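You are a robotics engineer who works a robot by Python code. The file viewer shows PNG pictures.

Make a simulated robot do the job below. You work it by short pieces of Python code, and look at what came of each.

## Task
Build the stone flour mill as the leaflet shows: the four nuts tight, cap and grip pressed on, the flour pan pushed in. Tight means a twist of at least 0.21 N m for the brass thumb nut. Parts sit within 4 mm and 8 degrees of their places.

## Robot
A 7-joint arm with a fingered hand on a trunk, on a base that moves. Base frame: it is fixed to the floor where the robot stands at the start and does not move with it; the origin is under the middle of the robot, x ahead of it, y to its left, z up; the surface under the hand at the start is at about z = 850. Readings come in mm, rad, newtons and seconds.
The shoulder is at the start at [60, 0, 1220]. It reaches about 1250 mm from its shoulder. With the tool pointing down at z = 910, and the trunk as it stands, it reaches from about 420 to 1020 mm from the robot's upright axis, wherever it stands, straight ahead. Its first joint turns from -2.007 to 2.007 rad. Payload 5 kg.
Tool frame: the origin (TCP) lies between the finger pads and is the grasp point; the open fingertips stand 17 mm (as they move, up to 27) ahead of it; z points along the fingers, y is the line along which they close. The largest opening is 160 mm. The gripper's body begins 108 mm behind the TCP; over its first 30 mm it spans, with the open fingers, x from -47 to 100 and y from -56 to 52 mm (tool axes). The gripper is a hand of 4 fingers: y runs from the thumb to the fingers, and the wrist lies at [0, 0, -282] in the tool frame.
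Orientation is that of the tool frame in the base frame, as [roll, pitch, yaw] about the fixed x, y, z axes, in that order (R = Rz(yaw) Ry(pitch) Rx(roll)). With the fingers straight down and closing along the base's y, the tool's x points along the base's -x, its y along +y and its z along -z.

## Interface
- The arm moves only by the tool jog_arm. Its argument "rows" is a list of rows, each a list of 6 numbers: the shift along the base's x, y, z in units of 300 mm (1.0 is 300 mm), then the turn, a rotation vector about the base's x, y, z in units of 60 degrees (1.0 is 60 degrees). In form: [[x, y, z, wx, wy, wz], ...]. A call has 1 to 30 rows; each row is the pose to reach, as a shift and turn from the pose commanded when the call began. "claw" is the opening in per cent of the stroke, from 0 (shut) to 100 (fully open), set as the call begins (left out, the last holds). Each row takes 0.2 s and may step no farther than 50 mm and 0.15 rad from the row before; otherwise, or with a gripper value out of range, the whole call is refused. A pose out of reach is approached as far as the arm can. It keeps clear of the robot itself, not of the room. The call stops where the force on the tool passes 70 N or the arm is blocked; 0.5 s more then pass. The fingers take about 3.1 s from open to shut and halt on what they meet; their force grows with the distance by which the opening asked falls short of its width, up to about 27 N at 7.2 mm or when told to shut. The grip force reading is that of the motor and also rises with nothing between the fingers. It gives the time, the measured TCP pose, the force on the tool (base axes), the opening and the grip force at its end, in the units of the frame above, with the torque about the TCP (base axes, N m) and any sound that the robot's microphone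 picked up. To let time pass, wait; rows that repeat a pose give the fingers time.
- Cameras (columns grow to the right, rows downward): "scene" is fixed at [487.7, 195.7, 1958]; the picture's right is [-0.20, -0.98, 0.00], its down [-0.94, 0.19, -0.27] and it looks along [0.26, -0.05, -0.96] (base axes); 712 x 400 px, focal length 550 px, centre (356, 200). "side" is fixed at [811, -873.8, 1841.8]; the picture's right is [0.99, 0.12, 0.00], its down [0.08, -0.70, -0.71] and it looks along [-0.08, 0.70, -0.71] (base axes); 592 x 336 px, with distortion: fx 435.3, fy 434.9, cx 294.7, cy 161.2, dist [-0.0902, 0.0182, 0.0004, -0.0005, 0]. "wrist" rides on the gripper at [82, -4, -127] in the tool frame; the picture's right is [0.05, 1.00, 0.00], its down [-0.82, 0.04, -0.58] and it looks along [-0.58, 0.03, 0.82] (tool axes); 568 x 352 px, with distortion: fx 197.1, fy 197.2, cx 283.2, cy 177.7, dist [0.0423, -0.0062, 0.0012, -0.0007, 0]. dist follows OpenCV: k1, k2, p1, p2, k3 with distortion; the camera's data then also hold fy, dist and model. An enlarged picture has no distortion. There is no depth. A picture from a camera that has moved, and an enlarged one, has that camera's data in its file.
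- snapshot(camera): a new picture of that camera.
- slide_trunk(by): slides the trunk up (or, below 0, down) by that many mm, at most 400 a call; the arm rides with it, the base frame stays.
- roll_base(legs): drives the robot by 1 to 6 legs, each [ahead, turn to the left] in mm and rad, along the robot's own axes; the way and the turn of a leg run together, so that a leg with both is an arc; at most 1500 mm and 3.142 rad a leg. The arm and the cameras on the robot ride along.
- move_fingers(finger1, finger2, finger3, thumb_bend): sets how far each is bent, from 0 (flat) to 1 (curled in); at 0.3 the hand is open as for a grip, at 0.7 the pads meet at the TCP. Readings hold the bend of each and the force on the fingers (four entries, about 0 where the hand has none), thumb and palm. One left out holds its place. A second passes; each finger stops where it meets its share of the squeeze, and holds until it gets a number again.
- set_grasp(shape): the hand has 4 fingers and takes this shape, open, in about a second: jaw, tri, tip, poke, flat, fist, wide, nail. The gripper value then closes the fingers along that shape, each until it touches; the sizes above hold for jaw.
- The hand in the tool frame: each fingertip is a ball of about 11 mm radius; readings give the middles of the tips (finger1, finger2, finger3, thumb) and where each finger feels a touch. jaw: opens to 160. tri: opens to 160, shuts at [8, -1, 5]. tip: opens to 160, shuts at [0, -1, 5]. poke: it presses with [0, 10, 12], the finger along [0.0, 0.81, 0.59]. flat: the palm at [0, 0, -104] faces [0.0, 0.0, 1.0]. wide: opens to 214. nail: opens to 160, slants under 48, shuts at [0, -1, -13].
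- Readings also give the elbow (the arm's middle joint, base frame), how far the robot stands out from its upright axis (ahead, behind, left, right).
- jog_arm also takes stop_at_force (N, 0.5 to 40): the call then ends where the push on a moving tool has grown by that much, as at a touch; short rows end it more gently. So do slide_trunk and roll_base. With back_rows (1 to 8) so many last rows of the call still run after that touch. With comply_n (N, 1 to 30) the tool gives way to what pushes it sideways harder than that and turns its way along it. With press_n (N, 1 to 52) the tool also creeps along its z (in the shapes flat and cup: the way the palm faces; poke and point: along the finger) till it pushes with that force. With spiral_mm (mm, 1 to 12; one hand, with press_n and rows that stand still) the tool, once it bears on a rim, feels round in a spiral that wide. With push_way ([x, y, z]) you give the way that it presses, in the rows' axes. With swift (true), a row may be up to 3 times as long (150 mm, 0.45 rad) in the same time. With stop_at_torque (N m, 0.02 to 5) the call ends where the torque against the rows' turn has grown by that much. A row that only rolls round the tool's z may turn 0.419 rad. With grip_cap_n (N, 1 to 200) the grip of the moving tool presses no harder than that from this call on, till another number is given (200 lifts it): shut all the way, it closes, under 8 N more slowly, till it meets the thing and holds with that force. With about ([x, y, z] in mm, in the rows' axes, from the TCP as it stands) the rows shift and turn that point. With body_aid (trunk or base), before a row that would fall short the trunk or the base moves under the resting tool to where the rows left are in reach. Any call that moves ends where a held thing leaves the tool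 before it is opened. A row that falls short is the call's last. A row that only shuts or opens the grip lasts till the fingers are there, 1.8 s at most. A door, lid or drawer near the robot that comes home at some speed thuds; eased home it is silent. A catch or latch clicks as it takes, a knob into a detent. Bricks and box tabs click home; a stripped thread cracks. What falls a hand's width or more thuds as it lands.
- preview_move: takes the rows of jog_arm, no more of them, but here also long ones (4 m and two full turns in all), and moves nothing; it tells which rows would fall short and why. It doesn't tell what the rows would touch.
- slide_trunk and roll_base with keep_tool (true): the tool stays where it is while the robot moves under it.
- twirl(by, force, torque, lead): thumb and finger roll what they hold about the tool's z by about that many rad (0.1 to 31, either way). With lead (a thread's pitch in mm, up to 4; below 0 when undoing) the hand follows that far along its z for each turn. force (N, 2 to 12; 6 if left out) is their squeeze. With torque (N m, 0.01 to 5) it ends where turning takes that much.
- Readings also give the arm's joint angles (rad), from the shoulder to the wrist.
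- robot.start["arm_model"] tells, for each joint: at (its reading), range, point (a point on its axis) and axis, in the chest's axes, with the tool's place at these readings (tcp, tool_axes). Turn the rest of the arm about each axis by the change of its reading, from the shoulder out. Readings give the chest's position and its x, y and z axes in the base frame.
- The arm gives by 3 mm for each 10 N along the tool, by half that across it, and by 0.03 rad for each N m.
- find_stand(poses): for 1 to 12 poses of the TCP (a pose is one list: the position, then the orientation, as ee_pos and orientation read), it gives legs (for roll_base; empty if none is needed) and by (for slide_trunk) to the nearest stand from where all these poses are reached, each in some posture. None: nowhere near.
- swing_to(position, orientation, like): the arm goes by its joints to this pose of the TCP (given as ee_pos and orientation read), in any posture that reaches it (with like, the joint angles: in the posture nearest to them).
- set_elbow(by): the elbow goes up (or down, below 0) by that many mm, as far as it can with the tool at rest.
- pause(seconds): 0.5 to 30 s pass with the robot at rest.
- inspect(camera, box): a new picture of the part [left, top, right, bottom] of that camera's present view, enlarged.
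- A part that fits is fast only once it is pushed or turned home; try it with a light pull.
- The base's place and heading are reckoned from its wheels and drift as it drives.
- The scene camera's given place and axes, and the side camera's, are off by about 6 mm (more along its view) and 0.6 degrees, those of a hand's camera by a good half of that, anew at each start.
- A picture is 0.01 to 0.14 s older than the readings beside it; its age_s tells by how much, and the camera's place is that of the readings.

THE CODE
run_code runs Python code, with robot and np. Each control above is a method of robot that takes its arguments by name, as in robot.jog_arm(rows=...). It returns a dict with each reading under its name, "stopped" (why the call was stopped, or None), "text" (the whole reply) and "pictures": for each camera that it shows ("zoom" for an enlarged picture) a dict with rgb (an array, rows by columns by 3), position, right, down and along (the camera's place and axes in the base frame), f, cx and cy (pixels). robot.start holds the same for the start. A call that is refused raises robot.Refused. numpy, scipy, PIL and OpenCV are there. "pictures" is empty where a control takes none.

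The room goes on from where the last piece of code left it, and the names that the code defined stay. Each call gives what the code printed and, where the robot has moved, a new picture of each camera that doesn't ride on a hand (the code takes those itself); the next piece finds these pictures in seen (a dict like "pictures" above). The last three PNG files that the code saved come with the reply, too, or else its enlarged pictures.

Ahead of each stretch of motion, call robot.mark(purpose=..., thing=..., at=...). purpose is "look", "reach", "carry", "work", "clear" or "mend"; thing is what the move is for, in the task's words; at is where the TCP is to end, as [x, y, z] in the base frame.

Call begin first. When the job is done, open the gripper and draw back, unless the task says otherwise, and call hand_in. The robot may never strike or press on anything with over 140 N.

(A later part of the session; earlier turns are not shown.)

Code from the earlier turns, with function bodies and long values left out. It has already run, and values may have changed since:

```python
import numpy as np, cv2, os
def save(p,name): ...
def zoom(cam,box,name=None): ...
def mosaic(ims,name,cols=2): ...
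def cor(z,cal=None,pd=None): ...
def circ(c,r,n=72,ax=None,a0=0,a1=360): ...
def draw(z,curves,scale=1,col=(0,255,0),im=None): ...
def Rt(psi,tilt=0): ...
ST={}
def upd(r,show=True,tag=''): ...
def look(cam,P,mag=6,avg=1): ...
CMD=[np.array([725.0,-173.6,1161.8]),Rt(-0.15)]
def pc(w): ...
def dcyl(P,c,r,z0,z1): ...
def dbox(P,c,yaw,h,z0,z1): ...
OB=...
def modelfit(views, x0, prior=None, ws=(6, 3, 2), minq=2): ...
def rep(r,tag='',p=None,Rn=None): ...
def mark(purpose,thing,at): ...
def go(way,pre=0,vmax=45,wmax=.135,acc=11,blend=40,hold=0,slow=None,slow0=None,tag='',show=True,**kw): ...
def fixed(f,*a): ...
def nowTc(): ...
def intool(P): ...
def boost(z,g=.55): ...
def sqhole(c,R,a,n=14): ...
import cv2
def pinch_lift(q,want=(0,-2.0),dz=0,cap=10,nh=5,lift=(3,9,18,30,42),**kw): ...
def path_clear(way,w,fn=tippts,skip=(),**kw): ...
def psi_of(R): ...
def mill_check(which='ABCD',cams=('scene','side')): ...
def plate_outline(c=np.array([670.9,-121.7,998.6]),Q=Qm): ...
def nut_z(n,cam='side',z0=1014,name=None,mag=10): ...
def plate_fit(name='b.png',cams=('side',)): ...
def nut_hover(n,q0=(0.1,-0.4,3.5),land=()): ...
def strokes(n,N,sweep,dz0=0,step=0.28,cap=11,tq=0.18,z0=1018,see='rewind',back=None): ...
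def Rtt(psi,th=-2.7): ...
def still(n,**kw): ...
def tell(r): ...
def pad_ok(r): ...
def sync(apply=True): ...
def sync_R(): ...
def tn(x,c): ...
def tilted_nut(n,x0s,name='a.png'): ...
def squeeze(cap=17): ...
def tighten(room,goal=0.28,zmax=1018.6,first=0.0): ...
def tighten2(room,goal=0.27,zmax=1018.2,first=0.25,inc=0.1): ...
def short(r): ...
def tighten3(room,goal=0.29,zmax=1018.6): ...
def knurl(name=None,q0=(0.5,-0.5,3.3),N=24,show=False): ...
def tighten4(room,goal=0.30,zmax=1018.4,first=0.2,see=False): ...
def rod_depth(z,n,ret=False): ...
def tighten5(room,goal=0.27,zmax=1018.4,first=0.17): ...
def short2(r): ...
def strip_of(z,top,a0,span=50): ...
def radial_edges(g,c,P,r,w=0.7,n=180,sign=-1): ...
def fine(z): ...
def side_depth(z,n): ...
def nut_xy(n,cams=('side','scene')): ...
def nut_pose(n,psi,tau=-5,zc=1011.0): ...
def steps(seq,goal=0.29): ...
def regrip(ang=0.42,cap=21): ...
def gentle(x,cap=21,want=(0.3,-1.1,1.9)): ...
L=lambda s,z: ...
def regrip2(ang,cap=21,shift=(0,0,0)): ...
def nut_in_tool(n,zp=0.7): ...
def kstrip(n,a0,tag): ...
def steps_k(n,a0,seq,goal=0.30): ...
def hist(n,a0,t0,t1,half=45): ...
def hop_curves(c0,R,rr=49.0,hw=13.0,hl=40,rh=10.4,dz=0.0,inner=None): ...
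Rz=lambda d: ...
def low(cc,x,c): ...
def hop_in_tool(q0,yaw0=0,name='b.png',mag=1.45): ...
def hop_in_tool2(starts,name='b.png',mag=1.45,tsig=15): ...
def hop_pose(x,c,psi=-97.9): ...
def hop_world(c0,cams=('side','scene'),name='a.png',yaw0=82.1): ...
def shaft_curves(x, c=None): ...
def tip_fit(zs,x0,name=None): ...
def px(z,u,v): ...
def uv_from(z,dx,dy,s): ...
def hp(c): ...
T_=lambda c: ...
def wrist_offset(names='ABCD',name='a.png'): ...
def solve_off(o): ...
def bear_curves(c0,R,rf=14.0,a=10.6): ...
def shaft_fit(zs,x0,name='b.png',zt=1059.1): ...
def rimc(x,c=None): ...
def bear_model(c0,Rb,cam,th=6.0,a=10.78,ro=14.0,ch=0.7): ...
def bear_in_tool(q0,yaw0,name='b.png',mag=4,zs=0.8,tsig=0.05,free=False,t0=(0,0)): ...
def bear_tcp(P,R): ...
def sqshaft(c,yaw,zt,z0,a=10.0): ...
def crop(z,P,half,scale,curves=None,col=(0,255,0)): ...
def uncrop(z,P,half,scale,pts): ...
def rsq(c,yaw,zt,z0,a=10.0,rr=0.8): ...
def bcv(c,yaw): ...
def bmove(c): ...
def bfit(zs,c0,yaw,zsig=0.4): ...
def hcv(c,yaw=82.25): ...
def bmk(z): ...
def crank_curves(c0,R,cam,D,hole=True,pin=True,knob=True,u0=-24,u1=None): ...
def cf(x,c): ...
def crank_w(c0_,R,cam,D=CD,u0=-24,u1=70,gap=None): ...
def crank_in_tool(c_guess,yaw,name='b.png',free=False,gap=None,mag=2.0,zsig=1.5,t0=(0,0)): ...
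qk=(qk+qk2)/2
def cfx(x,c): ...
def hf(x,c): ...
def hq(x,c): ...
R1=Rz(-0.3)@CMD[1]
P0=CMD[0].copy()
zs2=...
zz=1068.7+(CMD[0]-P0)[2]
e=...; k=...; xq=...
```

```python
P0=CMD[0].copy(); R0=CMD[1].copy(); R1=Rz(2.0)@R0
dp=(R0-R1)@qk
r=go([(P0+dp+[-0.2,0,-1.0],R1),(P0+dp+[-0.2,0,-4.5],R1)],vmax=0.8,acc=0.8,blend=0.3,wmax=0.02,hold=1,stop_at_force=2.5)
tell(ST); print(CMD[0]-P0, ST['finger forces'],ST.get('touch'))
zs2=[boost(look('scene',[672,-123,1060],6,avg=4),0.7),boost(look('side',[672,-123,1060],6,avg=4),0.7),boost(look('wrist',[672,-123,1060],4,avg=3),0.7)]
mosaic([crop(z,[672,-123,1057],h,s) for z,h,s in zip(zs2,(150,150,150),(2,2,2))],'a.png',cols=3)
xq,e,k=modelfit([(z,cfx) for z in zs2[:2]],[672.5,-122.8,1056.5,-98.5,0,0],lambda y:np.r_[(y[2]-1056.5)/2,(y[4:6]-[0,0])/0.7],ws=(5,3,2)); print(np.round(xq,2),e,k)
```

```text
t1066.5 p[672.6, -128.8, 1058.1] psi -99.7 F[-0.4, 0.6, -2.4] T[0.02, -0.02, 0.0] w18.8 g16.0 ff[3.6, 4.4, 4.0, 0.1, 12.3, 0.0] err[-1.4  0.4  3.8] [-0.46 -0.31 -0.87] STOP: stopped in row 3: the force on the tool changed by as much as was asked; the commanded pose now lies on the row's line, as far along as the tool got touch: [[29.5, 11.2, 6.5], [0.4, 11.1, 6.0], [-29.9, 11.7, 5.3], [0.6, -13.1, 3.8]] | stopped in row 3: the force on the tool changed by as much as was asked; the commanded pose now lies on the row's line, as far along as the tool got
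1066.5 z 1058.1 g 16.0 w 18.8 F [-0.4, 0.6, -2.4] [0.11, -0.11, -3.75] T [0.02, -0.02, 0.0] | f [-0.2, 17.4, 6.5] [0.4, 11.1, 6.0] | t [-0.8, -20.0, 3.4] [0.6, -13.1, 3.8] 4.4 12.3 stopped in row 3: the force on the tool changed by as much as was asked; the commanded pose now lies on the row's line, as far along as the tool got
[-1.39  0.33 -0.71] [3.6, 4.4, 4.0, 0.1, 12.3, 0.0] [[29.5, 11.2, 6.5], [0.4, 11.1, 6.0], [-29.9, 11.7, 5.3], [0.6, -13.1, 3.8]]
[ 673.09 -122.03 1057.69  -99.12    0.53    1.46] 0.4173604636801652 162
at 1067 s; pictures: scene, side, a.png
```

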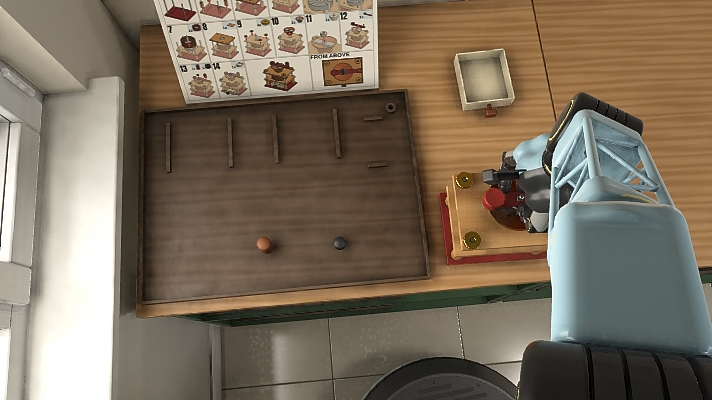

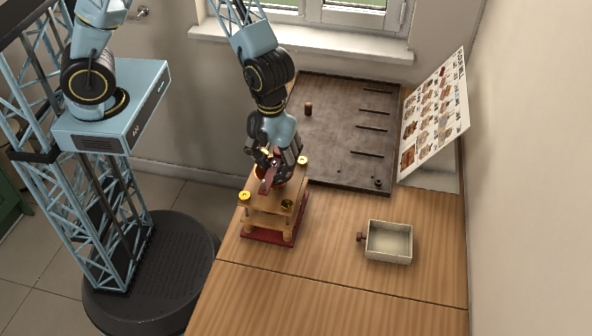

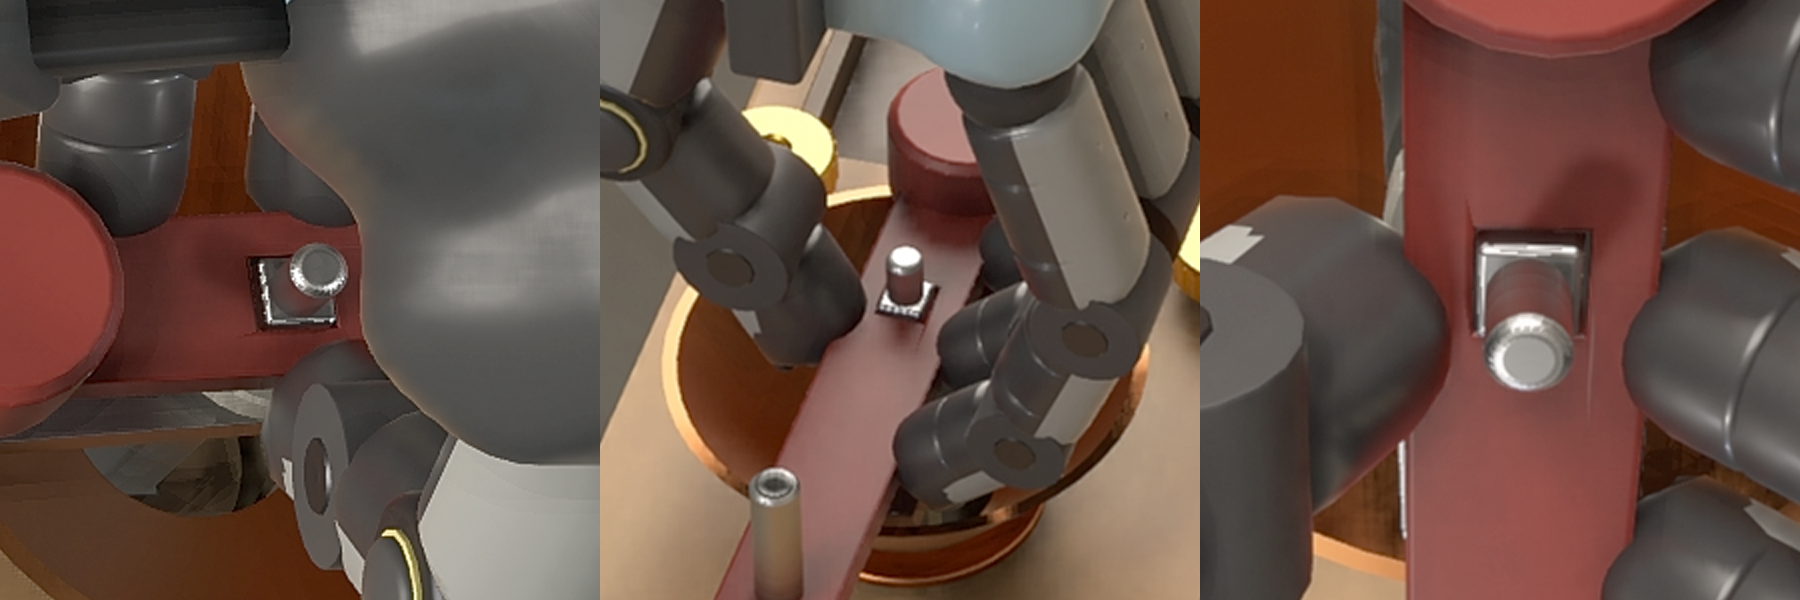

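```python
print(CMD[0],psi_of(CMD[1]))
mark('clear','crank',CMD[0]+[1,0,55])
P0=CMD[0].copy()
rows=[[0.5,0,0.3],[0.8,0,0.7],[1,0,1.2],[1,0,2],[1,0,5],[1,0,13],[1,0,26],[1,0,40],[1,0,50],[1,0,55]]
r=upd(robot.jog_arm(rows=[np.r_[np.array(a)/300,0,0,0].tolist() for a in rows],claw=pc(38)),False); CMD[0]=P0+rows[-1]; rep(r)
zs2=[boost(look('scene',[672,-130,1060],4.5,avg=4),0.7),boost(look('side',[672,-140,1060],6,avg=4),0.7),boost(look('wrist',[672,-130,1060],2.5,avg=3),0.7)]
xq,e,k=modelfit([(z,cfx) for z in zs2[:2]],[672.5,-122.8,1056.5,-99,0,0],lambda y:np.r_[(y[2]-1056.5)/2,(y[4:6]-[0,0])/2],ws=(5,3,2)); print(np.round(xq,2),e,k)
mosaic([crop(z,[672,-130,1057],h,s,cfx(xq,cor(z)) if z['cam']!='wrist' else None) for z,h,s in zip(zs2,(150,150,150),(2,2,2))],'a.png',cols=3)
xw,_,_=crank_in_tool(xq[:3],xq[3],free=True,mag=2.2)
```

```text
[ 672.6 -128.8 1058.1] -99.66867298736112
 t1070.1 p[672.9, -129.7, 1113.6] psi -99.3 F[-0.1, 0.6, 0.2] T[0.01, 0.0, 0.0] w38.5 g0.0 ff[0.0, 0.0, 0.0, 0.0, 0.0, 0.0] 
[ 673.22 -122.36 1057.76  -98.58    0.71    1.36] 0.2540335133457219 179
crank world [ 674.95 -123.99 1055.51  -98.67    0.75    0.71] e 0.25 198 | in tool [ 6.47 -1.23 56.49] u [-1.    0.01  0.02] n [-0.02 -0.   -1.  ] tcp [ 674.7 -130.2 1112. ]
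at 1070 s; pictures: scene, side, a.png, b.png
```

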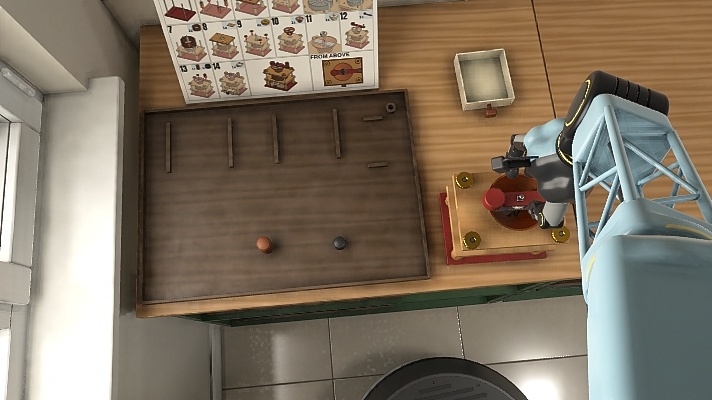

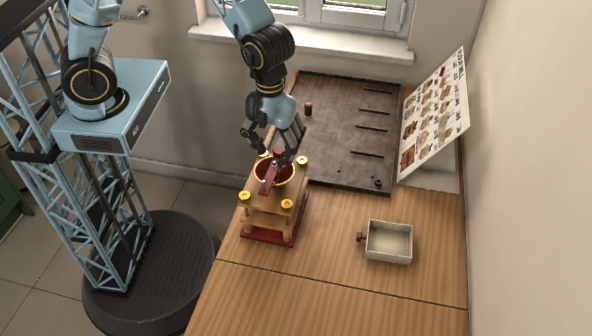

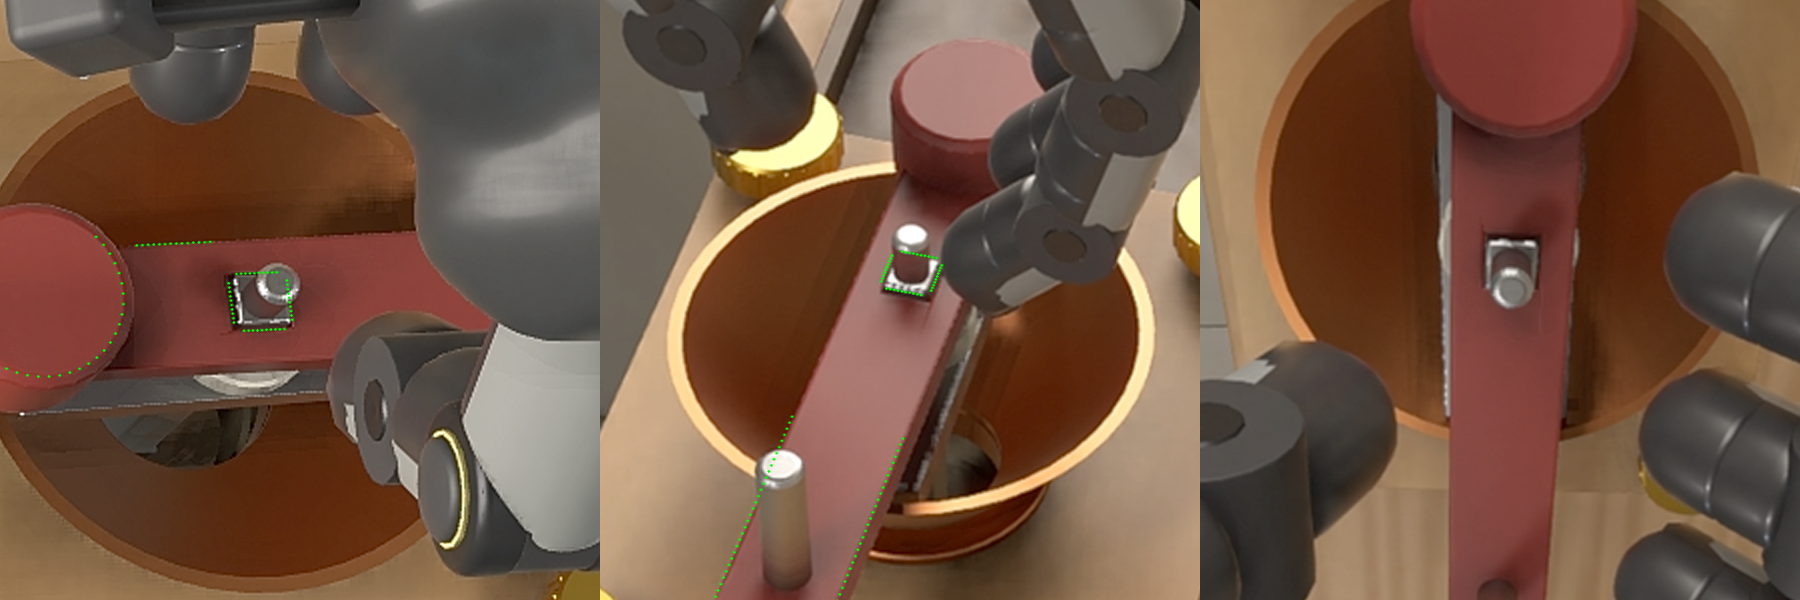

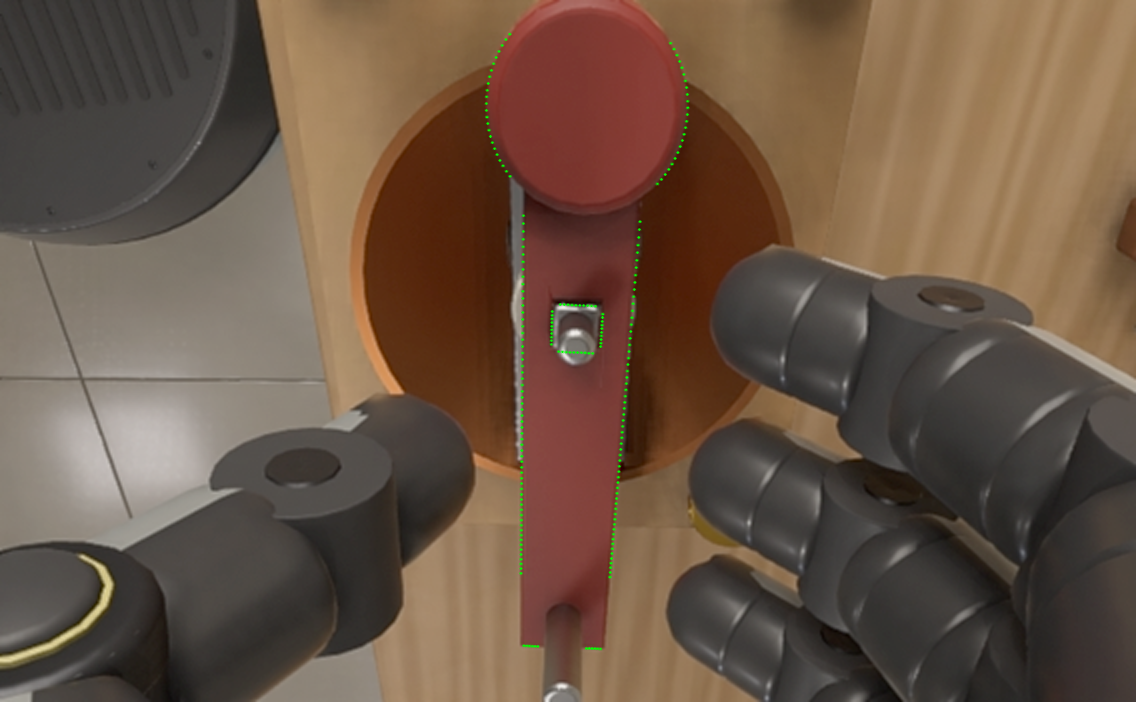

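```python
a=zoom('scene',[180,52,260,97]); b=zoom('scene',[250,52,330,97])
zg=[boost(look('scene',[708,260,880],6,avg=4),0.65),boost(look('side',[708,260,880],6,avg=4),0.65)]
mosaic([cv2.resize(z['rgb'],(960,540),interpolation=cv2.INTER_CUBIC) for z in (a,b,zg[0],zg[1])],'a.png')
```

```text
at 1070 s; pictures: a.png
```

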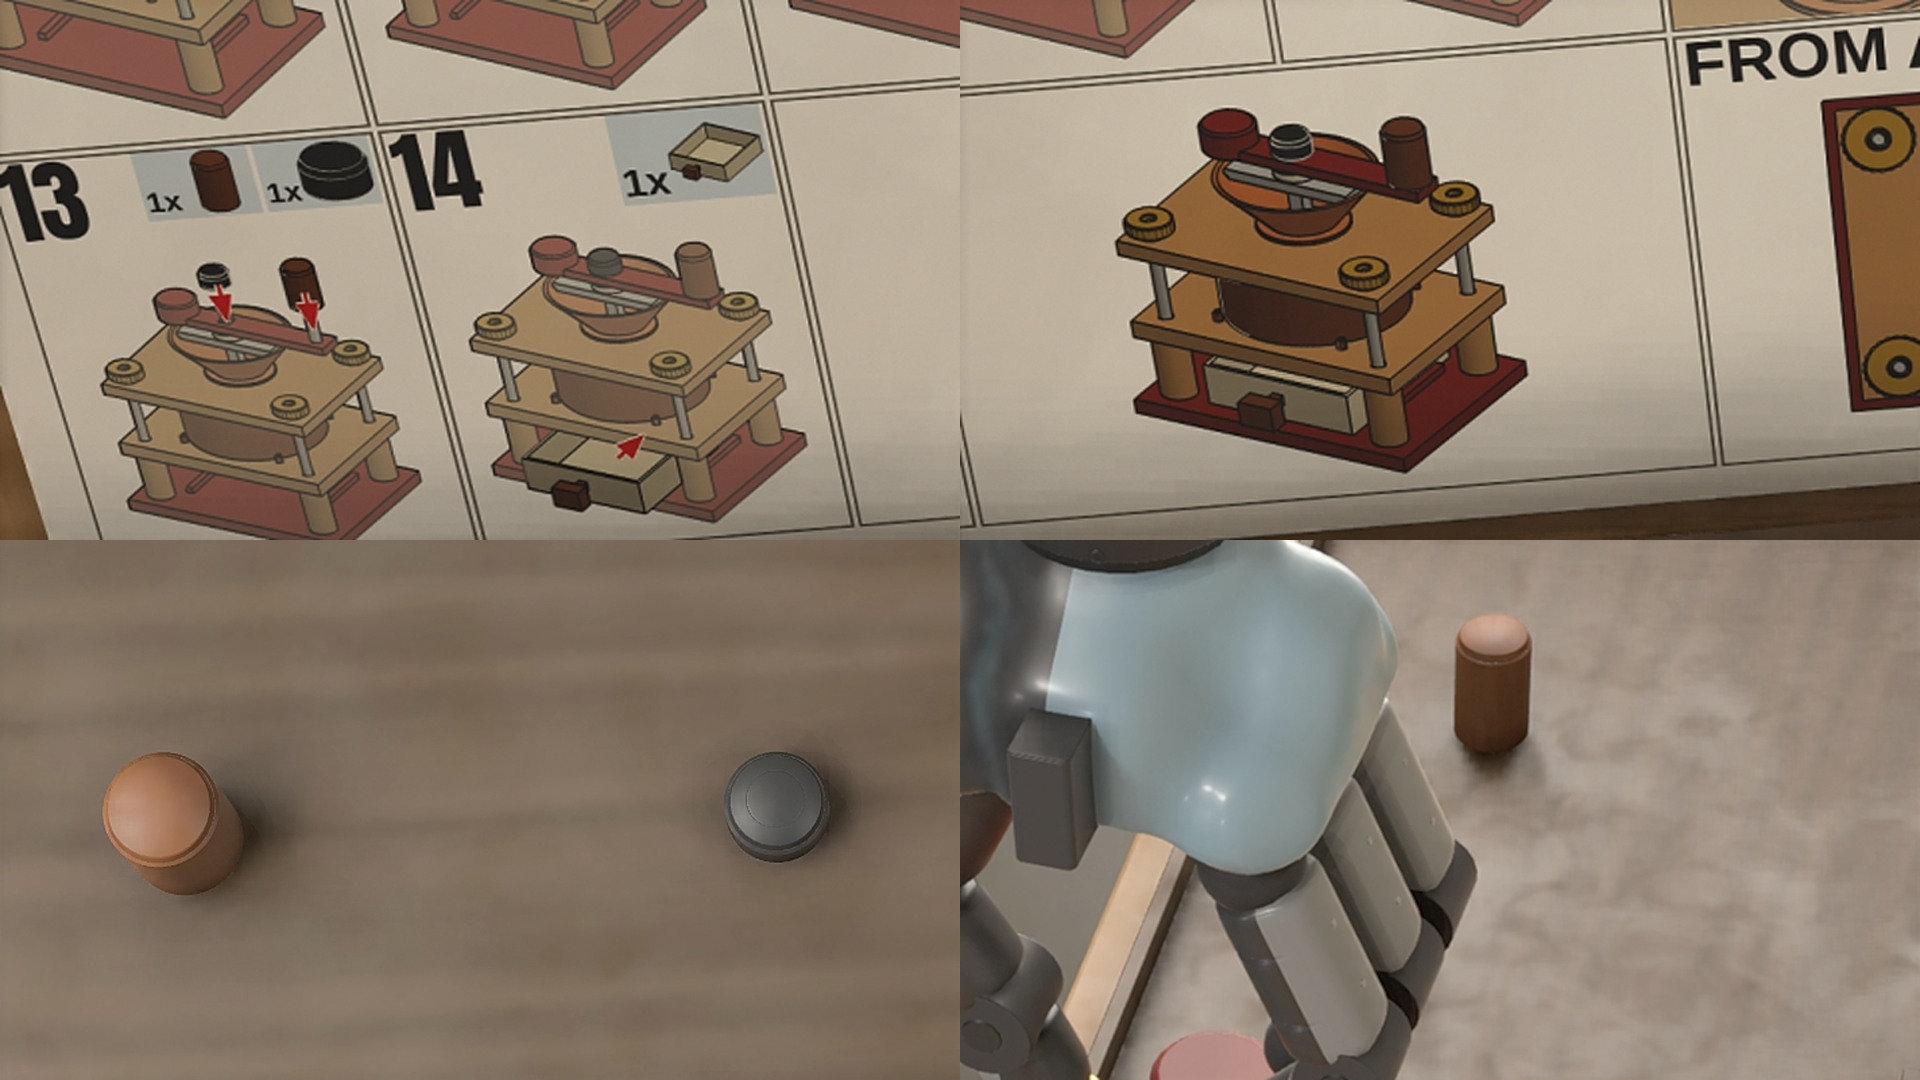

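```python
for k_ in ('knob','crank','cpin'): OB.pop(k_,None)
KC=np.array([672.9,-122.5,1057.0]); KY=-98.6; Ru=Rz(KY)
OB['crank']=fixed(dbox,KC[:2]+Ru[:2,0]*25,KY,(72,12),1048,1057.5)
OB['knob']=fixed(dcyl,KC[:2]+Ru[:2,0]*-45.5,18,1048,1072)
OB['cpin']=fixed(dcyl,KC[:2]+Ru[:2,0]*86,5,1056,1088)
print({k_:float(OB[k_](np.array([[672.9,-122.5,1100.]]))[0]) for k_ in('crank','knob','cpin','shaft')})
z=boost(look('scene',[696,188,872],6,avg=4),0.65)
def capf(x,c): return [circ([x[0],x[1],872.0],x[2],n=40,a0=-100,a1=100),circ([x[0],x[1],859.5],x[2],n=20,a0=140,a1=220)]
xcap,e,k=modelfit([(z,capf)],[696,188,13],ws=(6,4,2)); print(xcap,e,k)
save(crop(z,[696,188,868],70,6,capf(xcap,0)),'a.png')
Rc_=Rt(-98.6)
tcap=np.array([xcap[0],xcap[1],877.0])-Rc_@[0,-0.7,0]
way=[(np.array([680,40,1118]),Rc_),(tcap+[0,-10,150],Rc_),(tcap+[0,0,80],Rc_),(tcap+[0,0,20],Rc_)]
path_clear(way,140,vmax=38,acc=8,blend=60); path_clear(way,40,vmax=38,acc=8,blend=60)
```

```text
{'crank': 42.5, 'knob': 39.24601890638081, 'cpin': 81.88406438373708, 'shaft': 30.40000000000009}
[696.85 188.74  12.76] 0.22295364860347092 55
16 {'rimF': (9.1, 0, [698.0, 189.0, 897.0])}
16 {'knob': (25.7, 1, [676.0, -78.0, 1115.0]), 'cap': (11.1, 0, [698.0, 189.0, 897.0])}
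at 1070 s; pictures: a.png
```

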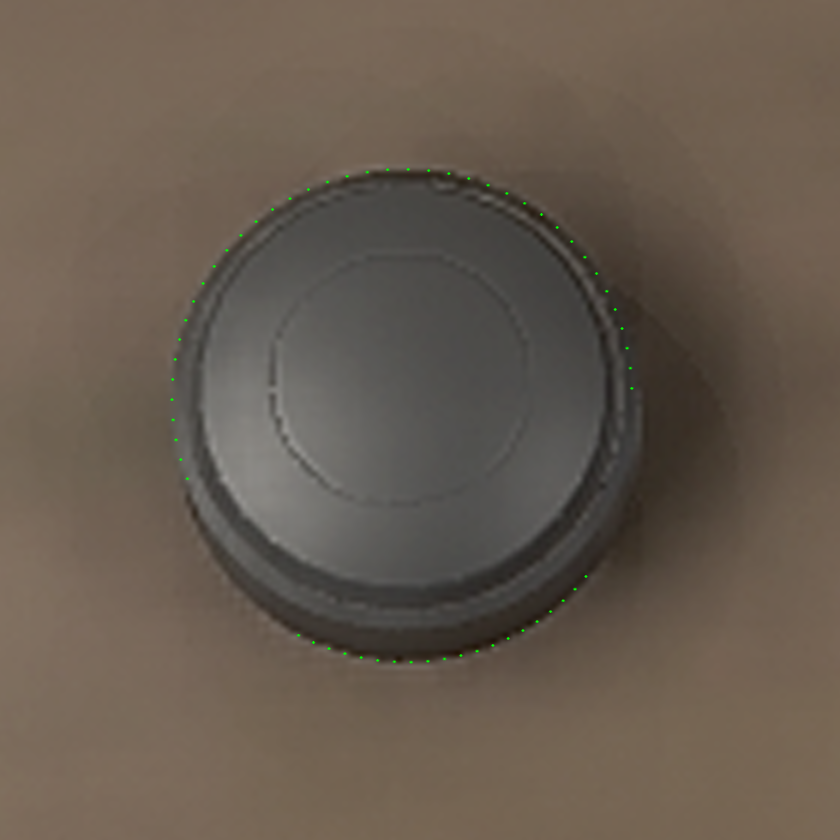

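```python
mark('reach','cap',tcap)
upd(robot.set_grasp(shape='tip'),False)
r=go(way,vmax=38,acc=8,blend=60,hold=1,claw=pc(40))
tell(ST); print(ST['fingertips'])
zc_=[boost(look('wrist',[696.8,188.7,868],5,avg=4),0.6),boost(look('scene',[696.8,188.7,868],6,avg=4),0.6),boost(look('side',[696.8,188.7,868],6,avg=4),0.6)]
mosaic([crop(z,[696.8,188.7,868],h,s) for z,h,s in zip(zc_,(150,75,50),(2,4,6))],'a.png',cols=3)
```

```text
t1074.8 p[696.9, 188.4, 897.5] psi -98.4 F[-0.4, 0.8, 0.0] T[-0.03, -0.02, 0.04] w40.2 g0.1 ff[0.1, 0.0, 0.1, 0.0, 0.0, 0.0] err[-0.6 -0.2  0.5] [-0.01 -0.03  0.25] 
1074.8 z 897.5 g 0.1 w 40.2 F [-0.4, 0.8, 0.0] [0.11, -0.11, -3.75] T [-0.03, -0.02, 0.04] | f [0.0, 29.6, 6.1] [0.4, 11.1, 6.0] | t [-0.2, -33.2, 4.4] [0.6, -13.1, 3.8] 0.0 0.0 
[[29.9, 118.5, -9.6], [0.0, 29.6, 6.1], [-29.9, 124.9, -14.9], [-0.2, -33.2, 4.4]]
at 1075 s; pictures: scene, side, a.png
```

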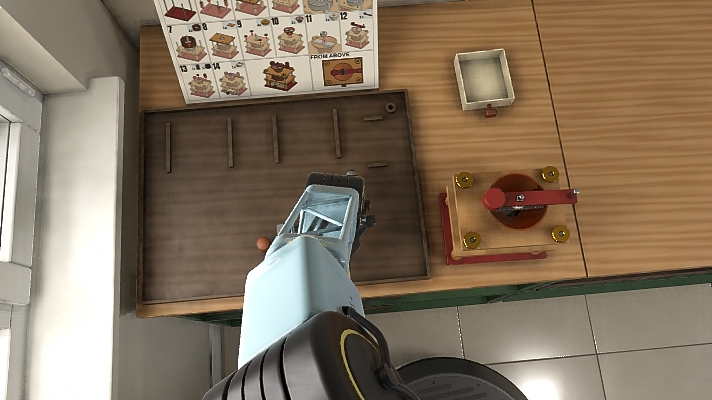

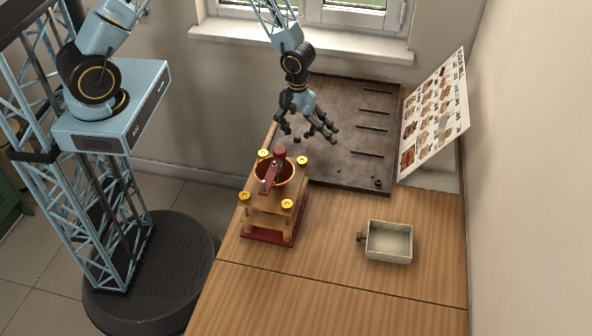

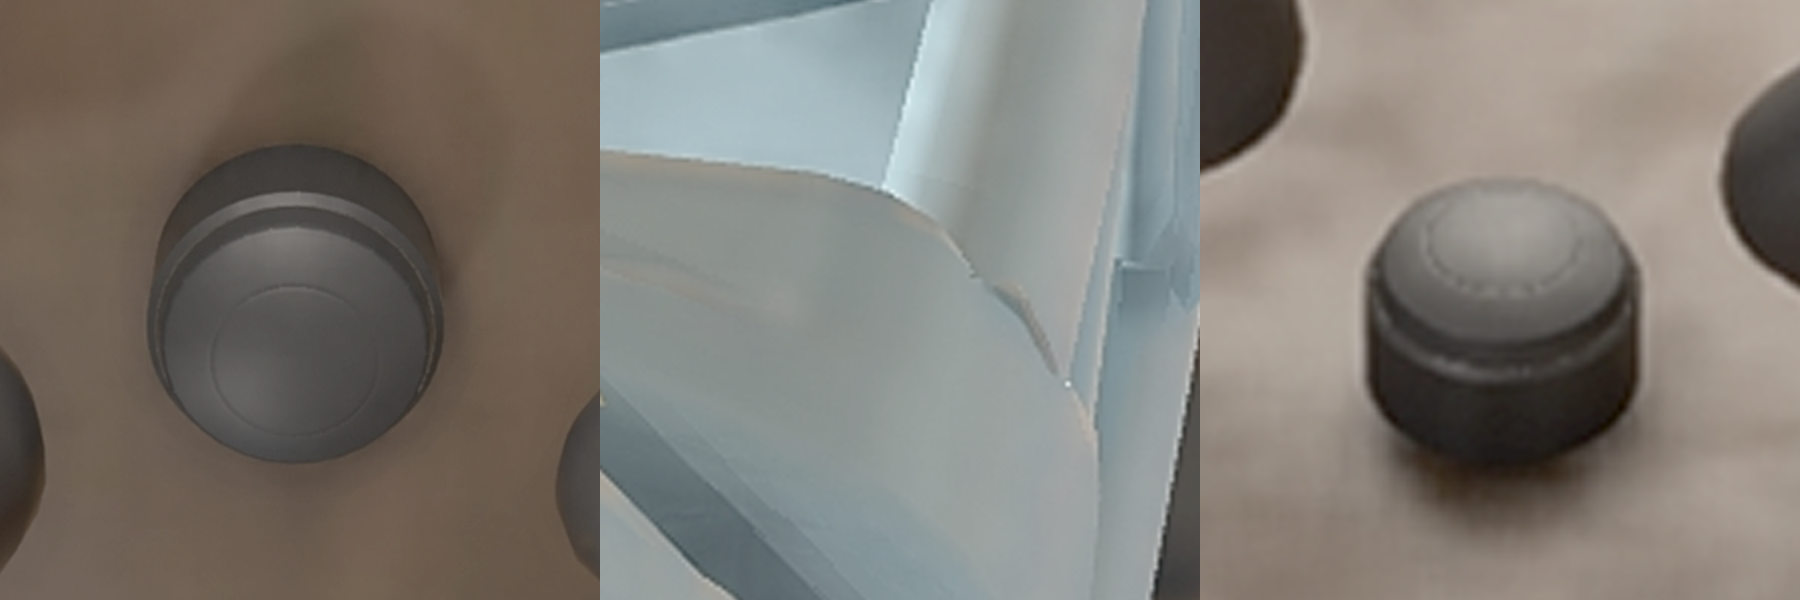

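```python
def arcs(c,base,ax,h,r,a0,a1,n=24):
    ax=np.array(ax,float); ax/=np.linalg.norm(ax); top=np.array(base)+ax*h
    v=c['position']-top; e1=v-ax*(v@ax); e1/=np.linalg.norm(e1); e2=np.cross(ax,e1)
    t=np.radians(np.linspace(a0,a1,n))[:,None]
    return top+r*(np.cos(t)*e1+np.sin(t)*e2)
def cap_curves(c,base,ax,D,near=60,full=True):
    r1,hb,h1,r2,h2,r3,h3=D
    o=[arcs(c,base,ax,hb,r1,-near,near),arcs(c,base,ax,h1,r1,-near,near),arcs(c,base,ax,h2,r2,-near,near),arcs(c,base,ax,h2,r2,180-near,180+near)]
    return o
def cpf(x,c):
    b=np.array([x[0],x[1],858.3]) if c['cam']!='wrist' else np.array([x[2],x[3],858.3])
    return cap_curves(c,b,[0,0,1],[x[4],x[5],x[6],x[7],x[8],7,0])
zsc=zg[0]
xcp,e,k=modelfit([(zc_[0],cpf),(zc_[2],cpf),(zsc,cpf)],[696.8,188.7,696.8,188.7,13,0.8,10.5,11.5,15],lambda y:[(y[5]-0.8)/0.4],ws=(6,4,3,2)); print(np.round(xcp,2),e,k)
mosaic([crop(z,[696.8,188.7,868],h,s,cpf(xcp,cor(z))) for z,h,s in zip((zc_[0],zsc,zc_[2]),(100,75,37),(3,4,8))],'a.png',cols=3)
print('in tool',intool([xcp[2],xcp[3],858.3]),nowTc()[0])
```

```text
[697.53 188.46 696.41 188.45  13.52   1.81  11.95  11.7   15.47] 0.31771321048880563 222
in tool [ 2.22 -0.67 39.8 ] [696.8  186.21 898.11]
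at 1075 s; pictures: a.png
```

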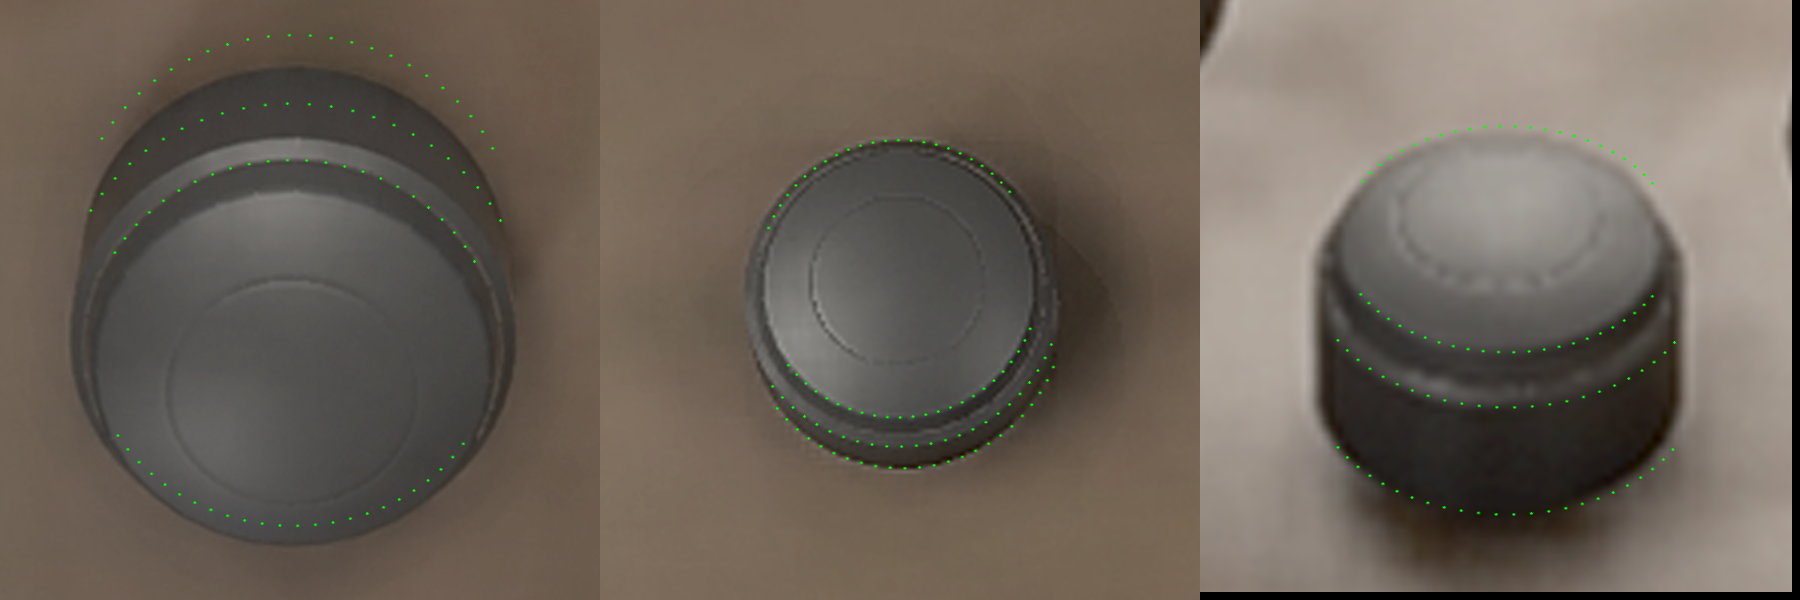

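```python
xcp,e,k=modelfit([(zc_[0],cpf),(zc_[2],cpf),(zsc,cpf)],[697.2,188.5,696.4,186.8,13,1.0,11.7,11.3,16],lambda y:[(y[5]-1.0)/0.4,(y[4]-13)/0.1],ws=(4,3,2)); print(np.round(xcp,2),e,k)
mosaic([crop(z,[696.8,187.7,868],h,s,cpf(xcp,cor(z))) for z,h,s in zip((zc_[0],zsc,zc_[2]),(100,75,37),(3,4,8))],'a.png',cols=3)
print('in tool',intool([xcp[2],xcp[3],858.3]),nowTc()[0])
```

```text
[697.23 188.49 696.2  186.64  13.15   1.27  11.69  11.49  15.32] 0.21302637503431598 267
in tool [ 0.4  -0.62 39.81] [696.8  186.21 898.11]
at 1075 s; pictures: a.png
```

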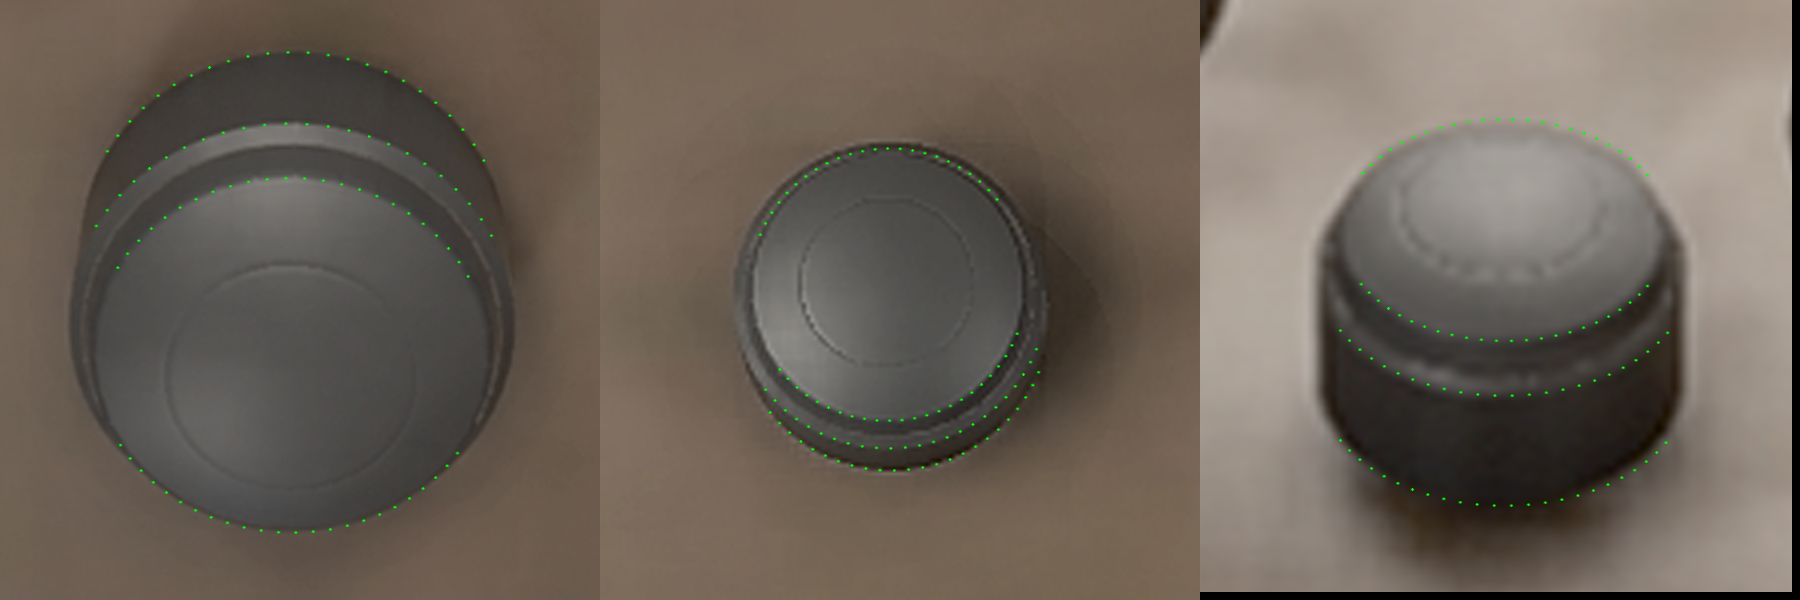

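```python
CPD=[13.15,1.27,11.69,11.49,15.32,7,0]
def cap_in_tool(base_w,name='b.png',zsig=1.0,free=False,D=CPD,near=50,ax0=(0,0),mag=5,hc=10):
    t,R=nowTc(); z=boost(look('wrist',np.array(base_w)+[0,0,hc],mag,avg=4),0.6)
    def f(x,c): return cap_curves(c,x[:3],[np.tan(np.radians(x[3])),np.tan(np.radians(x[4])),1],D,near=near)
    best=None
    for dx in(-1.5,0,1.5):
        b=np.array(base_w)+R@[dx,0,0]
        try: x,e,k=modelfit([(z,f)],[*b,*ax0],lambda y:np.r_[(y[2]-base_w[2])/zsig,(y[3:5]-np.array(ax0))/(5 if free else 0.1)],ws=(5,3,2))
        except Exception: continue
        if best is None or k/(e+0.3)>best[2]/(best[1]+0.3): best=(x,e,k)
    x,e,k=best; q=R.T@(x[:3]-t)
    print('base world',np.round(x,2),'e %.2f'%e,k,'in tool',np.round(q,2),'tcp',np.round(t,1))
    if name: save(draw(z,f(x,cor(z)),scale=2),name)
    return x,q
d=CMD[1]@[0.4,0.6,0]
r=go([(CMD[0]+d+[0,0,-5],CMD[1].copy()),(CMD[0]+d+[0,0,-20.2],CMD[1].copy())],vmax=4.5,acc=2.2,blend=2,hold=2,stop_at_force=1.5,claw=pc(33))
tell(ST); print(ST['fingertips'])
xq,qc=cap_in_tool([696.5,188,858.3])
zsd=boost(look('side',[696.8,188.7,868],6,avg=4),0.6); save(crop(zsd,[696.8,188.7,870],80,5),'a.png')
```

```text
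t1076.7 p[698.8, 189.3, 877.4] psi -98.4 F[0.08, 0.18, 0.44] T[-0.01, -0.02, 0.02] w34.1 g0.0 ff[0.0, 0.1, 0.0, 0.1, 0.3, 0.0] err[0.6 0.4 0.6] [-0.01 -0.03  0.25] touch: [-, -, -, [-0.2, -32.4, 18.8]]
1076.7 z 877.4 g 0.0 w 34.1 F [-0.2, -0.4, 0.3] [0.08, 0.18, 0.44] T [-0.01, -0.02, 0.02] | f [0.0, 27.5, 5.9] None | t [0.3, -29.2, 4.4] [-0.2, -32.4, 18.8] 0.1 0.3 
[[30.1, 125.2, -14.6], [0.0, 27.5, 5.9], [-29.9, 124.9, -14.9], [0.3, -29.2, 4.4]]
base world [698.36 188.79 857.17   0.     0.  ] e 0.24 99 in tool [-0.98 -1.57 19.55] tcp [700.1 189.5 876.7]
at 1077 s; pictures: scene, side, b.png, a.png
```

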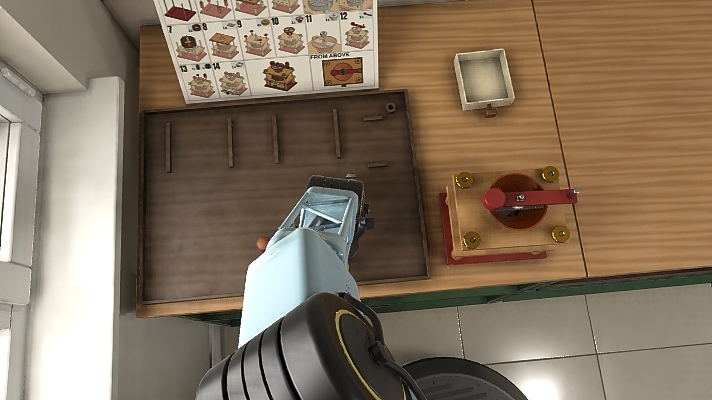

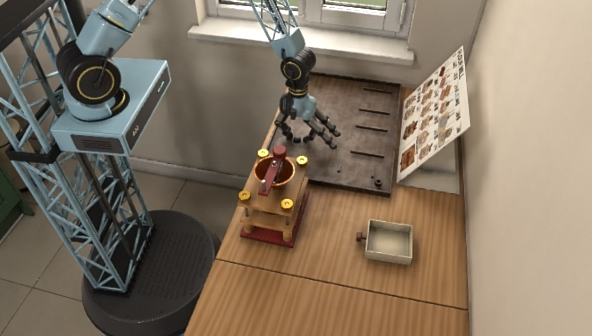

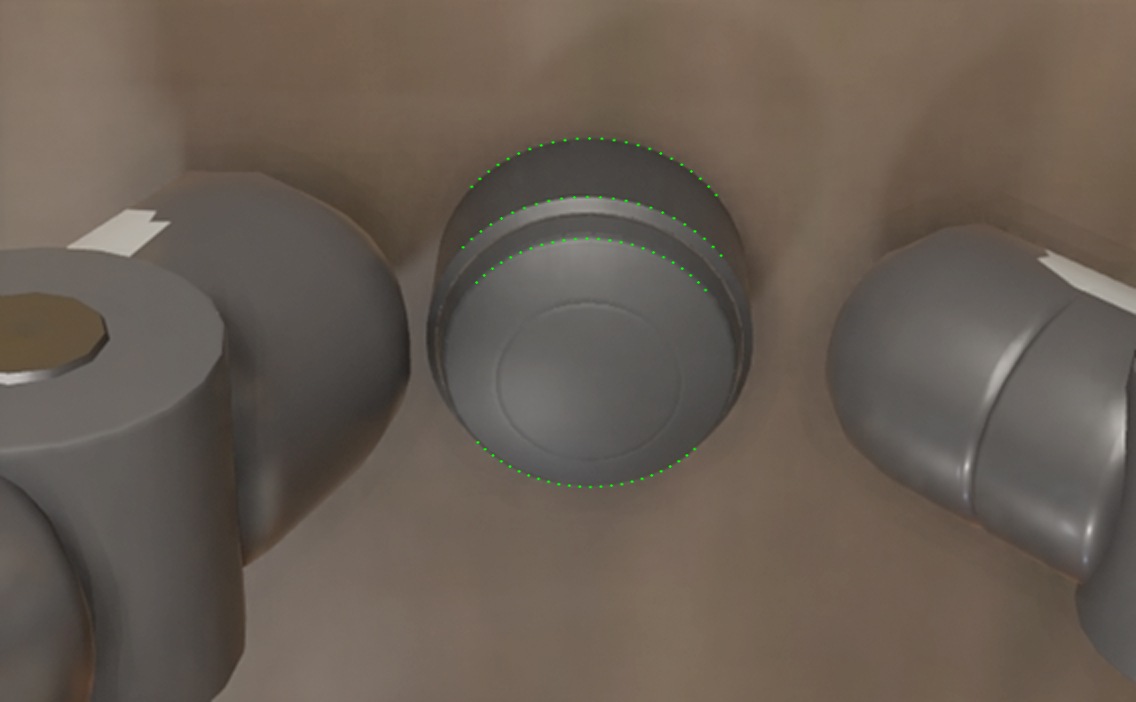

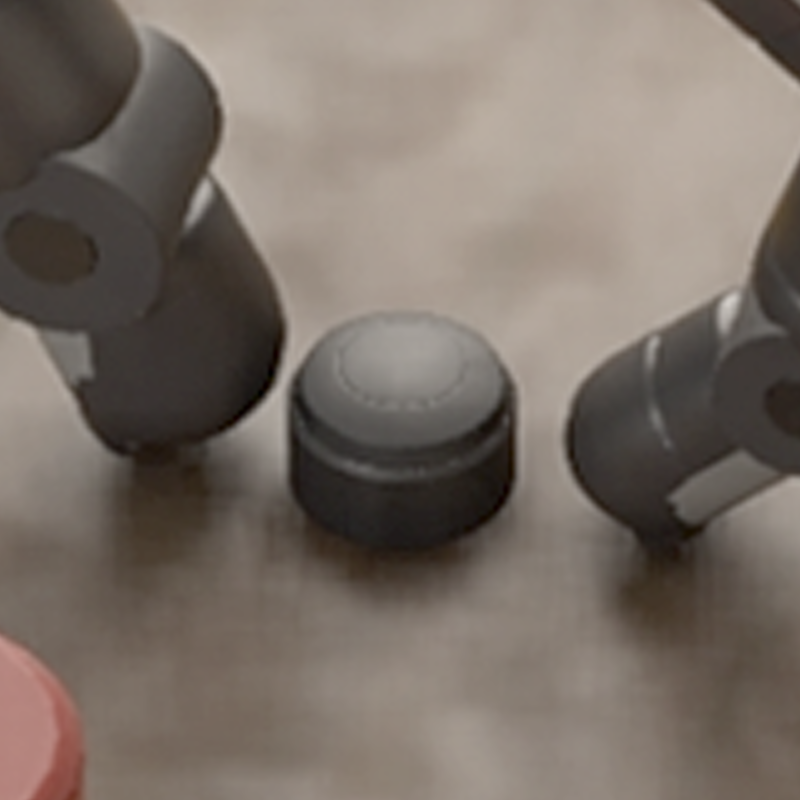

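```python
mark('carry','cap',[672.5,-122.5,1077])
r=pinch_lift([-0.6,-1.57,18.8],want=(0,0.5),dz=0.15,cap=8,nh=5,lift=(3,9,18,30,42))
tell(ST); print(ST['fingertips'])
t_,R_=nowTc()
xq,qc=cap_in_tool(t_+R_@[0,0.6,18.9],free=True)
zsd=boost(look('side',t_-[0,0,10],6,avg=4),0.6); save(crop(zsd,t_-[0,0,10],80,5),'a.png')
```

```text
t1079.2 p[696.5, 188.8, 918.3] psi -98.4 F[0.8, 0.1, 0.4] T[-0.02, 0.01, 0.01] w22.4 g8.0 ff[0.0, 6.1, 0.0, 0.1, 5.6, 0.0] touch: [-, [0.3, 13.3, 6.9], -, [-0.7, -13.0, 7.6]]
1079.2 z 918.3 g 8.0 w 22.4 F [0.8, 0.1, 0.4] [0.08, 0.18, 0.44] T [-0.02, 0.01, 0.01] | f [0.3, 21.4, 6.1] [0.3, 13.3, 6.9] | t [0.2, -23.1, 4.5] [-0.7, -13.0, 7.6] 6.1 5.6 
[[30.4, 98.3, 3.9], [0.3, 21.4, 6.1], [-30.4, 95.9, 3.7], [0.2, -23.1, 4.5]]
base world [696.33 187.92 898.8   -2.12   0.2 ] e 0.22 99 in tool [-0.26  0.69 19.74] tcp [695.7 188.3 918.5]
at 1079 s; pictures: scene, side, b.png, a.png
```

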